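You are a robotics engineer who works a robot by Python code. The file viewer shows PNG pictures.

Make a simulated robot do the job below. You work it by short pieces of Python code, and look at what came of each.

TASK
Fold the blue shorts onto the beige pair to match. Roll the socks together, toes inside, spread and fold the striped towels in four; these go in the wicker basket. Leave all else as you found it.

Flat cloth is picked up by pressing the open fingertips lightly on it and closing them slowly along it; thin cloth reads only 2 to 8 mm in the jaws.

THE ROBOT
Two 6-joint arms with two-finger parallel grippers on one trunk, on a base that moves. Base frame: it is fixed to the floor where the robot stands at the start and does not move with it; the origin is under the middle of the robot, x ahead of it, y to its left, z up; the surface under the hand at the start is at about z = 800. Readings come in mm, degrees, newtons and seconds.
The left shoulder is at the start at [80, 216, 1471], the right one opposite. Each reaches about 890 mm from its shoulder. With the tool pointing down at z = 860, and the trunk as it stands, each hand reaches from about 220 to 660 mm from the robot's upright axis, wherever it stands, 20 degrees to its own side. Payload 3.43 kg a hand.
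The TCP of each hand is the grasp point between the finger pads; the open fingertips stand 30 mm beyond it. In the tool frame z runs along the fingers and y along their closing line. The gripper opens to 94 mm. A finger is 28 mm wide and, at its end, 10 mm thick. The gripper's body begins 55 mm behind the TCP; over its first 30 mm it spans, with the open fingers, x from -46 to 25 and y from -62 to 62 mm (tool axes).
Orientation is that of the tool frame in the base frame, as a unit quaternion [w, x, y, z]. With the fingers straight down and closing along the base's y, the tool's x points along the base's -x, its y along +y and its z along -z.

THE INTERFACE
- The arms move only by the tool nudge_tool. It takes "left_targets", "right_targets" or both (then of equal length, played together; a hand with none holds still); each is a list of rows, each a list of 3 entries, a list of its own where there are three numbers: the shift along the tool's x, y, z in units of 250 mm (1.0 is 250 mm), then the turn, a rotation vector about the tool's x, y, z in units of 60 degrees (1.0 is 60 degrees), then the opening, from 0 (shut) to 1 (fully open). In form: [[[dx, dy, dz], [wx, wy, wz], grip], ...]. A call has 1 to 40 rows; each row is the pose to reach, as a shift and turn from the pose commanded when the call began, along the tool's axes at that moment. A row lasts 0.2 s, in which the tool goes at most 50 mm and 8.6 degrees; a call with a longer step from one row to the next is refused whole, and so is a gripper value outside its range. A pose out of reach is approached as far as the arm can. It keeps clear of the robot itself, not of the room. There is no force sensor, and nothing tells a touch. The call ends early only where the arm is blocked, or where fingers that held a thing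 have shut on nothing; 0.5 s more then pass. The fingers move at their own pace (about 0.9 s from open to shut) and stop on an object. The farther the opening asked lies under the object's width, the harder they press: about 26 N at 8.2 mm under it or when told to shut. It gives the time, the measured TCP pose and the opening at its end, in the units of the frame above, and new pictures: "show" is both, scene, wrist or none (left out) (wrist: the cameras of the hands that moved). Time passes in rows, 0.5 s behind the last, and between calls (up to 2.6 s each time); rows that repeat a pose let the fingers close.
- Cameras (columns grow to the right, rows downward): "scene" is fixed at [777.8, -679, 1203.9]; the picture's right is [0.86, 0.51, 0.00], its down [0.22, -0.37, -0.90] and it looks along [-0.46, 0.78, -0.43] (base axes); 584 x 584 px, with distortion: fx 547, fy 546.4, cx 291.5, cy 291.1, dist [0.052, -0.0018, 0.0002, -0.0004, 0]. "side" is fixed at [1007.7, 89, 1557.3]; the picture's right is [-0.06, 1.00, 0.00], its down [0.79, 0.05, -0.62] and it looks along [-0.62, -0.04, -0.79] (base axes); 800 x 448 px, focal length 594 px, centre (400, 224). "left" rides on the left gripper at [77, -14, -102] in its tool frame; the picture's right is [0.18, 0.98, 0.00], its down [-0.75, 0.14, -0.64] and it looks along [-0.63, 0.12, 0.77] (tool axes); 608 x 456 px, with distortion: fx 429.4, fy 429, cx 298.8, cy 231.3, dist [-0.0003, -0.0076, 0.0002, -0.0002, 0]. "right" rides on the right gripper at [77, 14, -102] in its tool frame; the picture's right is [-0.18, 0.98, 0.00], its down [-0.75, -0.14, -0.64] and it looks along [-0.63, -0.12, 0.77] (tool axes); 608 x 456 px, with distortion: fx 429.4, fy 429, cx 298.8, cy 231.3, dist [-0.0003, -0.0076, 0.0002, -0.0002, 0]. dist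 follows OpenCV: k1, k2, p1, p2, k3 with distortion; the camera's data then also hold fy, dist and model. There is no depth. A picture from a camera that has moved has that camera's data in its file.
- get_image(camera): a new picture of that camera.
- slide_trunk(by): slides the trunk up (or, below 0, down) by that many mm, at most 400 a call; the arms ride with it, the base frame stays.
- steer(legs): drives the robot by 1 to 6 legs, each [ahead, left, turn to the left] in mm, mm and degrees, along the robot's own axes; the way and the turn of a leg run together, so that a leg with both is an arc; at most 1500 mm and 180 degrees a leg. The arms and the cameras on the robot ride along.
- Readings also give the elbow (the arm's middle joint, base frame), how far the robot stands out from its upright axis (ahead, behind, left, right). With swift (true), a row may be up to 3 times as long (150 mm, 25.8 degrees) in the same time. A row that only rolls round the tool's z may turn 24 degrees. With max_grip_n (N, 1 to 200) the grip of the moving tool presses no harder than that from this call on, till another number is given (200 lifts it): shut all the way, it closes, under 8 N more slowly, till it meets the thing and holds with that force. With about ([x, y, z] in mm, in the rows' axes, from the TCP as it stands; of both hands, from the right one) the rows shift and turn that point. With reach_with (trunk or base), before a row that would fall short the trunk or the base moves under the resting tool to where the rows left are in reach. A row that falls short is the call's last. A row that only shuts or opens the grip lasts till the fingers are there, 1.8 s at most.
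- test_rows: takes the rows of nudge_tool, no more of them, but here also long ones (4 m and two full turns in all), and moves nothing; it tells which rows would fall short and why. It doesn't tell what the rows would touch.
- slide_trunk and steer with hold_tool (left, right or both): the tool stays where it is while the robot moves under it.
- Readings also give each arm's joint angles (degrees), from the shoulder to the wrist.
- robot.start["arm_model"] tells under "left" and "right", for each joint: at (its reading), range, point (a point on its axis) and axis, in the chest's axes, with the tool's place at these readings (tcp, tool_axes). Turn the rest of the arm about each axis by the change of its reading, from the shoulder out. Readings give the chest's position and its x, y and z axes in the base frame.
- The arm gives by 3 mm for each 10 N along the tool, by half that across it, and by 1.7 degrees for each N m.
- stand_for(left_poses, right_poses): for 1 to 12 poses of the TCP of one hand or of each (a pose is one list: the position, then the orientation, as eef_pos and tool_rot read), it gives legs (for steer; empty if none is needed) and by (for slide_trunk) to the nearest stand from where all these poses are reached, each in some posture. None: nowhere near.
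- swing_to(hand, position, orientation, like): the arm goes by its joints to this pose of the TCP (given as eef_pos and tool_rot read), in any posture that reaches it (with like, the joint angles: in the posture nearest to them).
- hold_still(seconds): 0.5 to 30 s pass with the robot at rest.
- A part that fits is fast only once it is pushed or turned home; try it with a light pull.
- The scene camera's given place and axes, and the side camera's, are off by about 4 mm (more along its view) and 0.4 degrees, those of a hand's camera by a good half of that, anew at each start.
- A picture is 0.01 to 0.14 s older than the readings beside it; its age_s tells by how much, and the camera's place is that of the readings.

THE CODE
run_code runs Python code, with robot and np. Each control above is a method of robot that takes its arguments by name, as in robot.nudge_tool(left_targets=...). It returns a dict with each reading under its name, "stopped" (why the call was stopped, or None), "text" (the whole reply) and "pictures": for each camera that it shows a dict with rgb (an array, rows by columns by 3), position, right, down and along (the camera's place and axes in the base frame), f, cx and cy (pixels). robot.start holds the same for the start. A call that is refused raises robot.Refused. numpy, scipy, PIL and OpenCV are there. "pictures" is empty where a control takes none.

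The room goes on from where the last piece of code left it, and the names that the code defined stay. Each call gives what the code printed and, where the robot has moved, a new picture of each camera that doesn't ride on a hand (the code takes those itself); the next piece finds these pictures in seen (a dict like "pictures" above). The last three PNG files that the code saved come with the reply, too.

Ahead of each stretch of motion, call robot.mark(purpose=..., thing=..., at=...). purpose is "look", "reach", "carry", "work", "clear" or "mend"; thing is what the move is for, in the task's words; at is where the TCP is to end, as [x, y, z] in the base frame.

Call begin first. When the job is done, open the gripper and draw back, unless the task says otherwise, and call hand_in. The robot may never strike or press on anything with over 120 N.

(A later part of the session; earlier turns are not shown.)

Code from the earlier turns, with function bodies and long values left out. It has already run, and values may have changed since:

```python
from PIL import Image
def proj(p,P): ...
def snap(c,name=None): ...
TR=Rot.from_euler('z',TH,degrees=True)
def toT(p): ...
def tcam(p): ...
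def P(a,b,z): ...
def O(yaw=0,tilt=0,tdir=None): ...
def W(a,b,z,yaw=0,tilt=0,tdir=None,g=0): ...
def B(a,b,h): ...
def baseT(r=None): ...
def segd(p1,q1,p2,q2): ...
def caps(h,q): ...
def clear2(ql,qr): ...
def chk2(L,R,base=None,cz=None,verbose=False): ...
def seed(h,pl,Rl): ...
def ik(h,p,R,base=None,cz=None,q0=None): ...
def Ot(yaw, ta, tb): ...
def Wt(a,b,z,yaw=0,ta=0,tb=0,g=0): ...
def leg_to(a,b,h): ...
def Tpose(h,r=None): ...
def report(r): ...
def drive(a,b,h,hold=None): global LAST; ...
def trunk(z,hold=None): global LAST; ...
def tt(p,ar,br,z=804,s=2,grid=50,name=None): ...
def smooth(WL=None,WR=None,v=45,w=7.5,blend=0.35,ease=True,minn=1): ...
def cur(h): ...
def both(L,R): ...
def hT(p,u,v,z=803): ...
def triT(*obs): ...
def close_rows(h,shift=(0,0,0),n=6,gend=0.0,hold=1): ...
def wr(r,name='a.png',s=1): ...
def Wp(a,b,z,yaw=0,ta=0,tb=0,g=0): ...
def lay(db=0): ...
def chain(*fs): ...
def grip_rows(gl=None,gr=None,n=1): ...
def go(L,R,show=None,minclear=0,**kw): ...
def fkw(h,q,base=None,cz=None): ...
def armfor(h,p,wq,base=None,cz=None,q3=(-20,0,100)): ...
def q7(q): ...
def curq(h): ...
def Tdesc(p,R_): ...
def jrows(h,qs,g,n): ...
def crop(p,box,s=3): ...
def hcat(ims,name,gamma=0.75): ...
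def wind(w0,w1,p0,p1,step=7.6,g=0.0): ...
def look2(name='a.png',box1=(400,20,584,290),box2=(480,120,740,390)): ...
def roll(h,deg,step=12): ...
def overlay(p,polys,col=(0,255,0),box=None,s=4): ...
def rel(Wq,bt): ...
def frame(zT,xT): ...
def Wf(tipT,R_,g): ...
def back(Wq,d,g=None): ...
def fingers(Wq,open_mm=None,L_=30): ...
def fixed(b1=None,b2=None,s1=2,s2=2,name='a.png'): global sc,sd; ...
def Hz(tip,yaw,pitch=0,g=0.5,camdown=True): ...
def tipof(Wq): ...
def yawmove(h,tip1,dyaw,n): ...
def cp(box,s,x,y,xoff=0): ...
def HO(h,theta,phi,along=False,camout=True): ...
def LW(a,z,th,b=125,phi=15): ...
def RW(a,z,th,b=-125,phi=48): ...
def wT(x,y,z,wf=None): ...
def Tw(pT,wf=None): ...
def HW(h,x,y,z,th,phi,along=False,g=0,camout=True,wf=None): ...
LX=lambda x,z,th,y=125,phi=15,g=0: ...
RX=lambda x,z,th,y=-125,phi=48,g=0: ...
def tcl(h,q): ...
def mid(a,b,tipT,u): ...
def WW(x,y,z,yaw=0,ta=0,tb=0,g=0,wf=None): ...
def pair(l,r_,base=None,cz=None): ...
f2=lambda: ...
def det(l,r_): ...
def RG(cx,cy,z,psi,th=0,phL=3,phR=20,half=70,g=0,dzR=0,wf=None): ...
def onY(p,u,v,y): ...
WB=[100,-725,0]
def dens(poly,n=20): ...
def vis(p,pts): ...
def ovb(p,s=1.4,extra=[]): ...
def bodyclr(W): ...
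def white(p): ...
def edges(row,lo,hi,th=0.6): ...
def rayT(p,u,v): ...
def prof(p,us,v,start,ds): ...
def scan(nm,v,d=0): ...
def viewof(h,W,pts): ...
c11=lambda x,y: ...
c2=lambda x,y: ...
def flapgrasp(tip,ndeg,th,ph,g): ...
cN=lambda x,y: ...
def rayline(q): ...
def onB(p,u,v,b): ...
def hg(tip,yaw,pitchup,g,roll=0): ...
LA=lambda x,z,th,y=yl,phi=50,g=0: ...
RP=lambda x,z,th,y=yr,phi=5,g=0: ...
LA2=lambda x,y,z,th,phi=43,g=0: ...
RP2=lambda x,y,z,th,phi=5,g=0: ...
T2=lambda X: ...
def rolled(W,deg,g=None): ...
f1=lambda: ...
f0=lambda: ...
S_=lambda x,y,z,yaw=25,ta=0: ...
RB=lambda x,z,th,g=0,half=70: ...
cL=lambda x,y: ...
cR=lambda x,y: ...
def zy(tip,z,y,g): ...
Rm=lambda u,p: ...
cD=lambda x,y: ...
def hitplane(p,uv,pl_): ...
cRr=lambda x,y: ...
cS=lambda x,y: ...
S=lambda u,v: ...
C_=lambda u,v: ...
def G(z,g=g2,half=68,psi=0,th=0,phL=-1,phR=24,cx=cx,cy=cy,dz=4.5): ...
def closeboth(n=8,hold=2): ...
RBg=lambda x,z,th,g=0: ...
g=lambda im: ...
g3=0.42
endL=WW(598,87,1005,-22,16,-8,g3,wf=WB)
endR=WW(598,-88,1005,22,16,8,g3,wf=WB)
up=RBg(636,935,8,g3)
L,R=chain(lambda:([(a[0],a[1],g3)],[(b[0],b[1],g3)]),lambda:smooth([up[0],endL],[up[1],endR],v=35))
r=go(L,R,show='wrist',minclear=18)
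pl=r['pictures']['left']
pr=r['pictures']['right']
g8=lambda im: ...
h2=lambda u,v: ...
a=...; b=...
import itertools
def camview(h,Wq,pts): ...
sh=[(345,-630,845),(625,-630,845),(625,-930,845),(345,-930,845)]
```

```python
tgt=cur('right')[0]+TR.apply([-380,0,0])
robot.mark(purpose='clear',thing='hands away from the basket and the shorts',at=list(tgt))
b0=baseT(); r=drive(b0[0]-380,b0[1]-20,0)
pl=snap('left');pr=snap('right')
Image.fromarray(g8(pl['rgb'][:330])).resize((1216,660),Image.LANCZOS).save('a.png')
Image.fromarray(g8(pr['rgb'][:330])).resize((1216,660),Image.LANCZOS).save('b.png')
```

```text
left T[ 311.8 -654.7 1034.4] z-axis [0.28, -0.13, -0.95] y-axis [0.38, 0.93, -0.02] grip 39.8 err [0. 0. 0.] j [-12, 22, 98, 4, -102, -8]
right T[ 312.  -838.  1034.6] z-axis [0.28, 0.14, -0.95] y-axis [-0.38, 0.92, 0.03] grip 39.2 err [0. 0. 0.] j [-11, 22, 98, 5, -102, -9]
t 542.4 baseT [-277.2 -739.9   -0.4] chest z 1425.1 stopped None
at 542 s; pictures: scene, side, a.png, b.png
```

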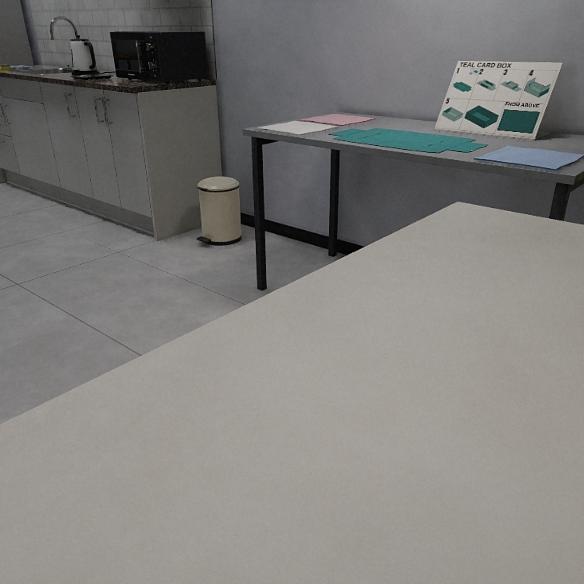

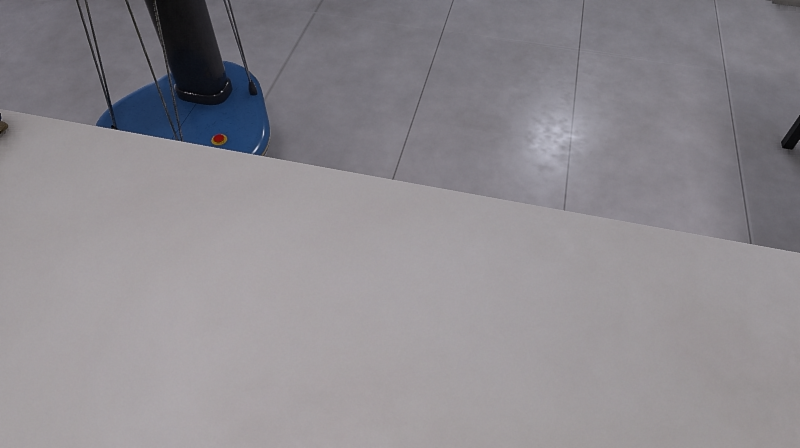

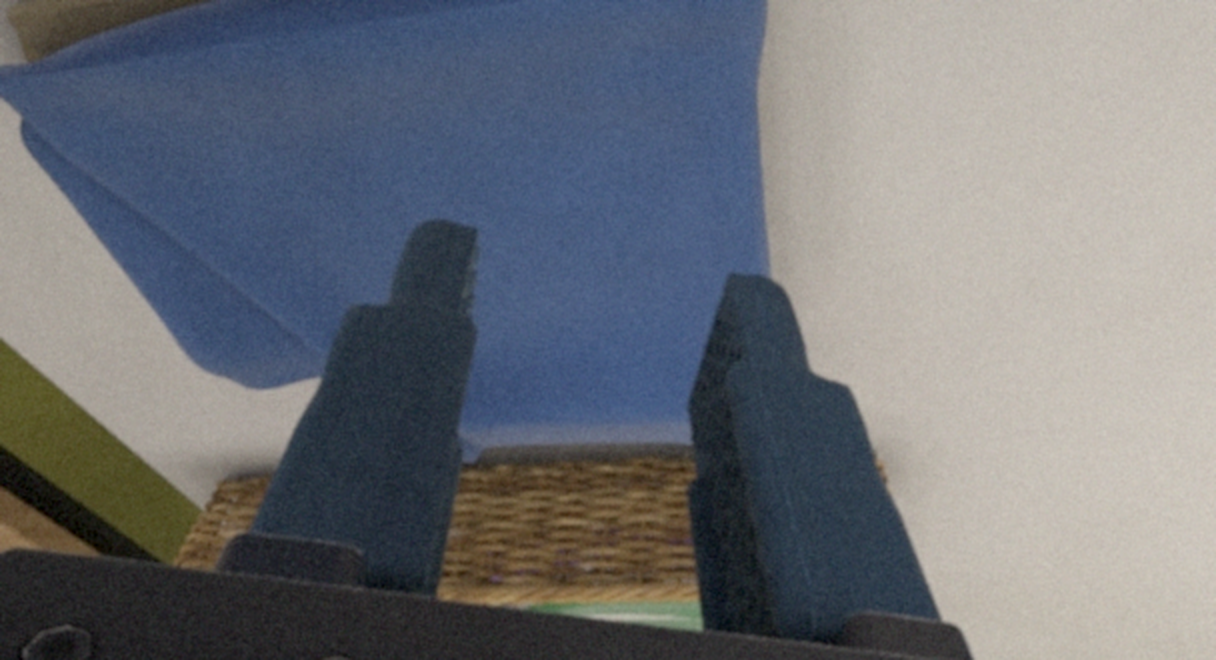

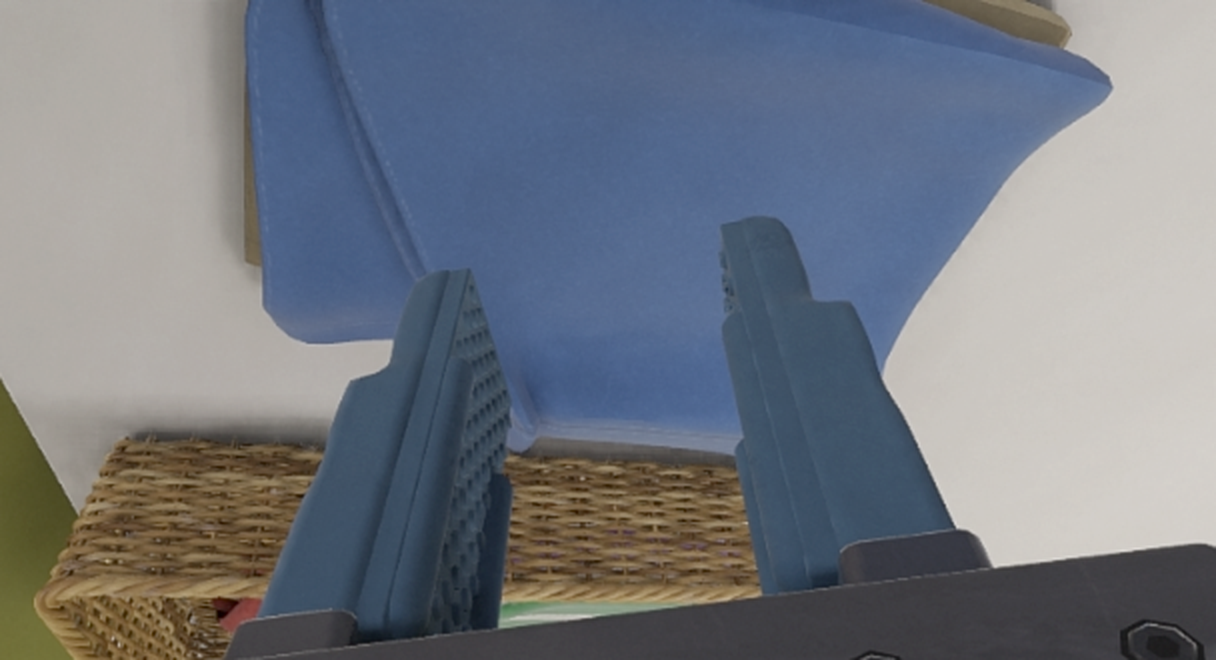

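```python
for k,a,b in[('top corner near-left',(766,5),(1110,85)),('top near-right',(2,70),(330,5)),('lower far right',(262,387),(305,342)),('far tip',(470,460),(522,452))]:
    X,res=triT((pl,*h2(*a)),(pr,*h2(*b))); print(k,X,res)
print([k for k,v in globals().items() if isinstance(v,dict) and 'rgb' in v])
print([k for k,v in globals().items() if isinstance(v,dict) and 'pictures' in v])
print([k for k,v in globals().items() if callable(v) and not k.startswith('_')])
import os,glob; print(glob.glob('*'))
```

```text
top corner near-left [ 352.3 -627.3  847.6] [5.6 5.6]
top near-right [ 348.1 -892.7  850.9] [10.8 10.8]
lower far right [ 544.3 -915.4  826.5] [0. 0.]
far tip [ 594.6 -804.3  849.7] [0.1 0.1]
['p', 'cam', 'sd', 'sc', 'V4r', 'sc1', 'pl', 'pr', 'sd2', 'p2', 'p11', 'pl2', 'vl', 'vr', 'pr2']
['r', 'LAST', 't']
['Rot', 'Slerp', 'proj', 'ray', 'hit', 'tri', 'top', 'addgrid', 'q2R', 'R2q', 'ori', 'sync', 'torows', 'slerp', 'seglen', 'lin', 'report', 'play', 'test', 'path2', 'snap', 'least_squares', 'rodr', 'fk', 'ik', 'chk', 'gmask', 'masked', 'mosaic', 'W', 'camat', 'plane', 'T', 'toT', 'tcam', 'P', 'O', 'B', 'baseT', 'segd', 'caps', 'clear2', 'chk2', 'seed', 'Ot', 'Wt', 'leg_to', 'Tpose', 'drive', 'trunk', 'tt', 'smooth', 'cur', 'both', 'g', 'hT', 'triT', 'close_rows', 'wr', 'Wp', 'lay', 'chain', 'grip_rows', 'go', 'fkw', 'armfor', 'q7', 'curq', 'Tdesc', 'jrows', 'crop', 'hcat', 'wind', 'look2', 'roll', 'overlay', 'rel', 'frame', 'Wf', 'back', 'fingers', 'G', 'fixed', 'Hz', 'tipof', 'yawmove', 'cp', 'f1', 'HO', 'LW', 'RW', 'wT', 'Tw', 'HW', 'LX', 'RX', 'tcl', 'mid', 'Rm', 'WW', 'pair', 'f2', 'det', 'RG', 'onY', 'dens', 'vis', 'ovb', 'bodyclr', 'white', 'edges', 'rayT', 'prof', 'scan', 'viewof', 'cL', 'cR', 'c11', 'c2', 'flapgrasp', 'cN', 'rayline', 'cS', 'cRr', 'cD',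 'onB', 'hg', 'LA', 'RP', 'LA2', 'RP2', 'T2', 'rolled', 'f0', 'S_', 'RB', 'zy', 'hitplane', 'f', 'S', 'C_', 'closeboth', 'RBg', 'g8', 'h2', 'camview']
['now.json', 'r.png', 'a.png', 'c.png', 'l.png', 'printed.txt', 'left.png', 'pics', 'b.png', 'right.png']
at 542 s; pictures: none, as the robot has not moved
```

```python
fs=sorted(glob.glob('pics/*')); print(len(fs),fs[:10],fs[-5:])
for k in ['p','cam','V4r','sc1','sd2','p2','p11','pl2','vl','vr','pr2']:
    v=globals()[k]; print(k,toT(np.array(v['position'])).round(),v['rgb'].shape)
```

```text
1136 ['pics/000_left.json', 'pics/000_left.png', 'pics/000_right.json', 'pics/000_right.png', 'pics/000_scene.json', 'pics/000_scene.png', 'pics/000_side.json', 'pics/000_side.png', 'pics/001_scene.json', 'pics/001_scene.png'] ['pics/513_right.png', 'pics/514_scene.json', 'pics/514_scene.png', 'pics/514_side.json', 'pics/514_side.png']
p [ 886. -531. 1204.] (584, 584, 3)
cam [ 286. -407. 1206.] (456, 608, 3)
V4r [ 574. -559. 1093.] (456, 608, 3)
sc1 [ 886. -531. 1204.] (584, 584, 3)
sd2 [ 976.  266. 1557.] (448, 800, 3)
p2 [ 405.  240. 1240.] (456, 608, 3)
p11 [ 422.  273. 1100.] (456, 608, 3)
pl2 [559. 576. 897.] (456, 608, 3)
vl [ 588. -599. 1088.] (456, 608, 3)
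vr [ 587. -838. 1087.] (456, 608, 3)
pr2 [ 605.  448. 1087.] (456, 608, 3)
at 542 s; pictures: none, as the robot has not moved
```

```python
import json
def load(f):
    d=json.load(open(f[:-4]+'.json')); d=dict(d); d['rgb']=np.array(Image.open(f).convert('RGB')); return d
d=json.load(open('pics/000_right.json')); print(d.keys())
cands=[]
for f in sorted(glob.glob('pics/*_left.png')+glob.glob('pics/*_right.png')):
    try:
        d=json.load(open(f[:-4]+'.json'))
        uv=proj({**pr,**{k:np.array(d[k]) for k in('position','right','down','along')}},np.array([TR.apply([450,-780,830.])]))[0]
        dep=(TR.apply([450,-780,830.])-np.array(d['position']))@np.array(d['along'])
        if dep>100 and 40<uv[0]<570 and 10<uv[1]<270: cands.append((f,round(dep)))
    except Exception as e: pass
print(cands)
```

```text
dict_keys(['position', 'right', 'down', 'along', 'f', 'cx', 'cy', 'fy', 'dist', 'model', 'age_s'])
[('pics/010_right.png', 468), ('pics/057_left.png', 279), ('pics/057_right.png', 268), ('pics/060_right.png', 273), ('pics/063_left.png', 404), ('pics/063_right.png', 357), ('pics/118_left.png', 1146), ('pics/433_left.png', 1016), ('pics/512_left.png', 378), ('pics/513_right.png', 363)]
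at 542 s; pictures: none, as the robot has not moved
```

```python
def ld(f):
    d=load(f)
    for k in('position','right','down','along'): d[k]=np.array(d[k])
    return d
ims=[]
for f,z in[('pics/010_right.png',818),('pics/063_right.png',840),('pics/063_left.png',840),('pics/513_right.png',840),('pics/512_left.png',840)]:
    ims.append(g8(tt(ld(f),(280,680),(-980,-580),z,1.25,100)))
Image.fromarray(np.vstack([np.hstack(ims[:3]),np.hstack(ims[3:]+[ims[0]*0])])).save('a.png')
Image.fromarray(np.hstack([ld('pics/010_right.png')['rgb'],ld('pics/063_right.png')['rgb']])).save('b.png')
Image.fromarray(np.hstack([ld('pics/057_left.png')['rgb'],ld('pics/057_right.png')['rgb']])).save('c.png')
```

```text
at 542 s; pictures: a.png, b.png, c.png
```

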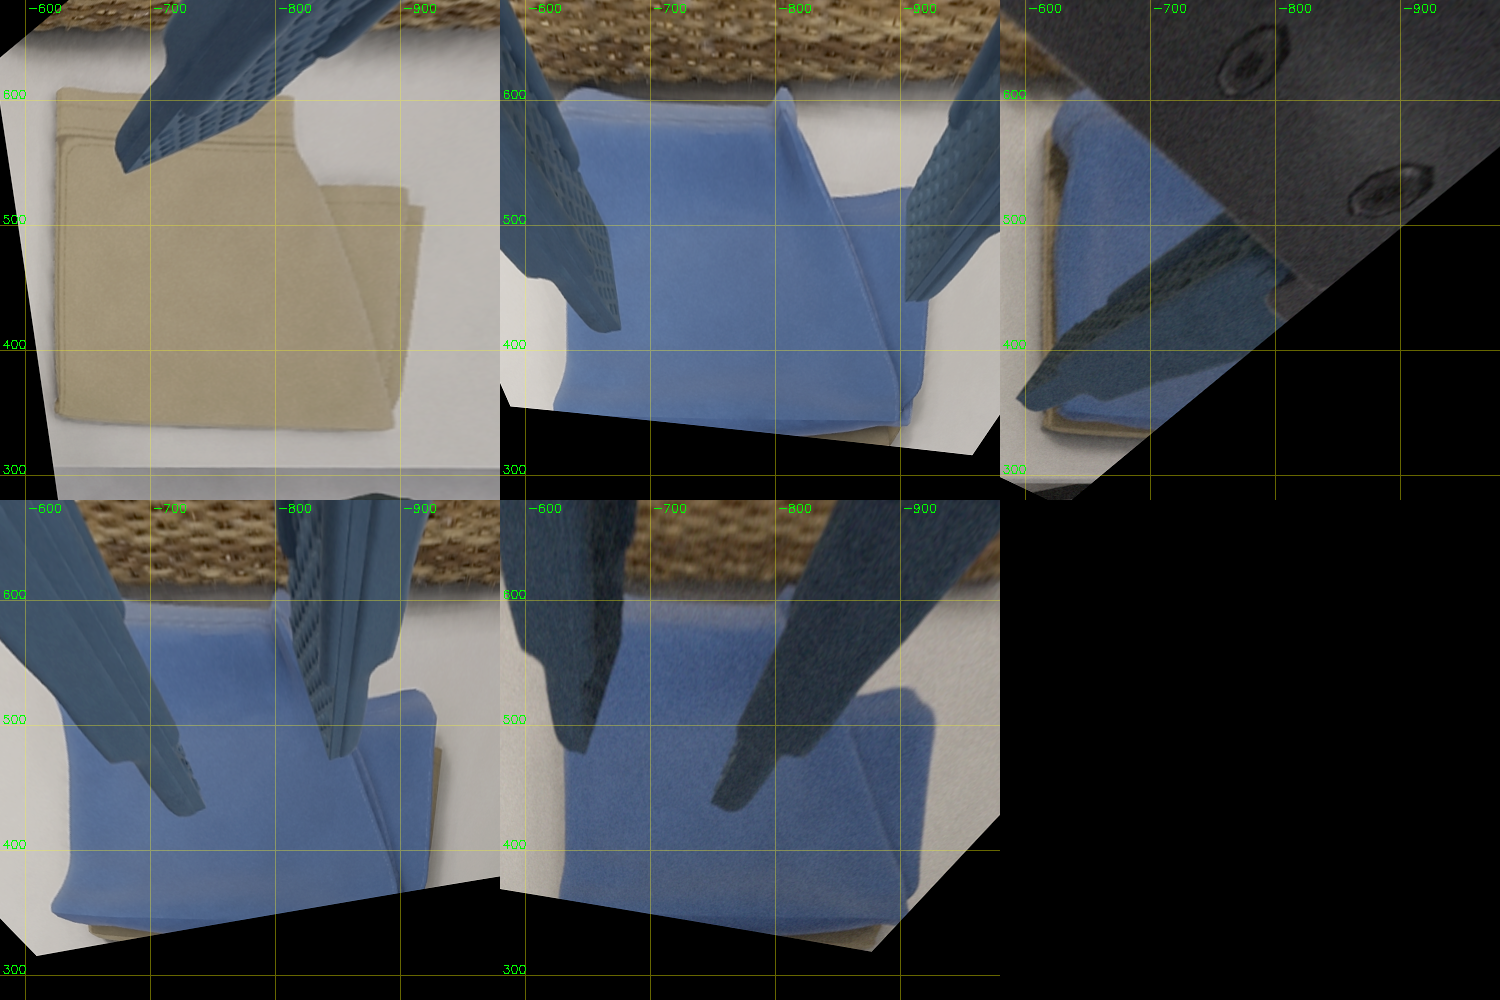

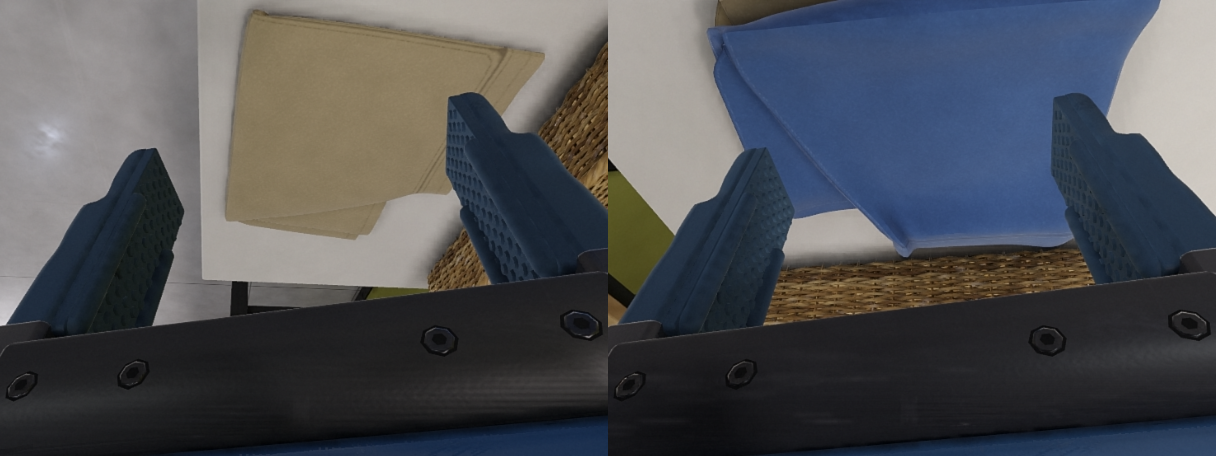

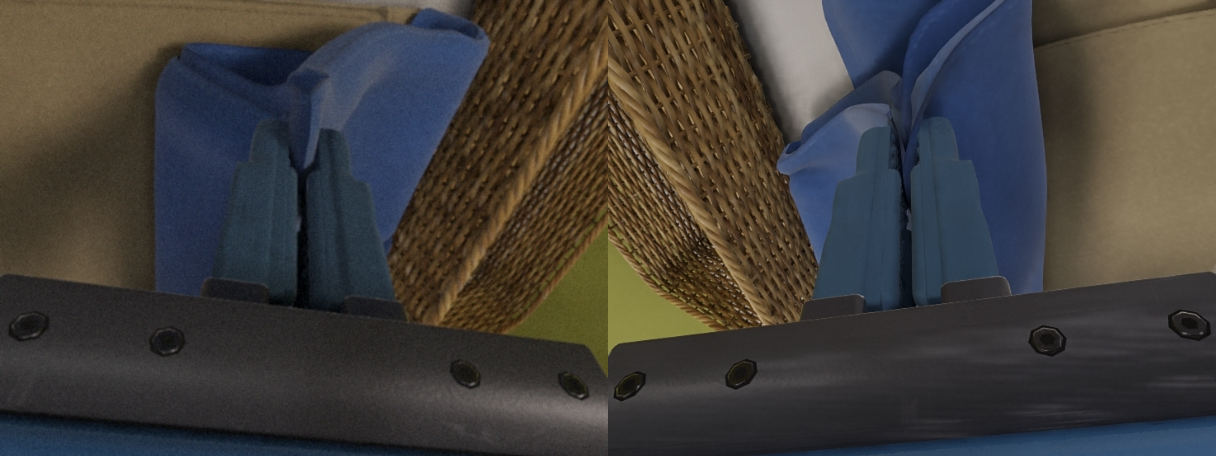

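Request:
hand_in()

```text
Handed in.
```

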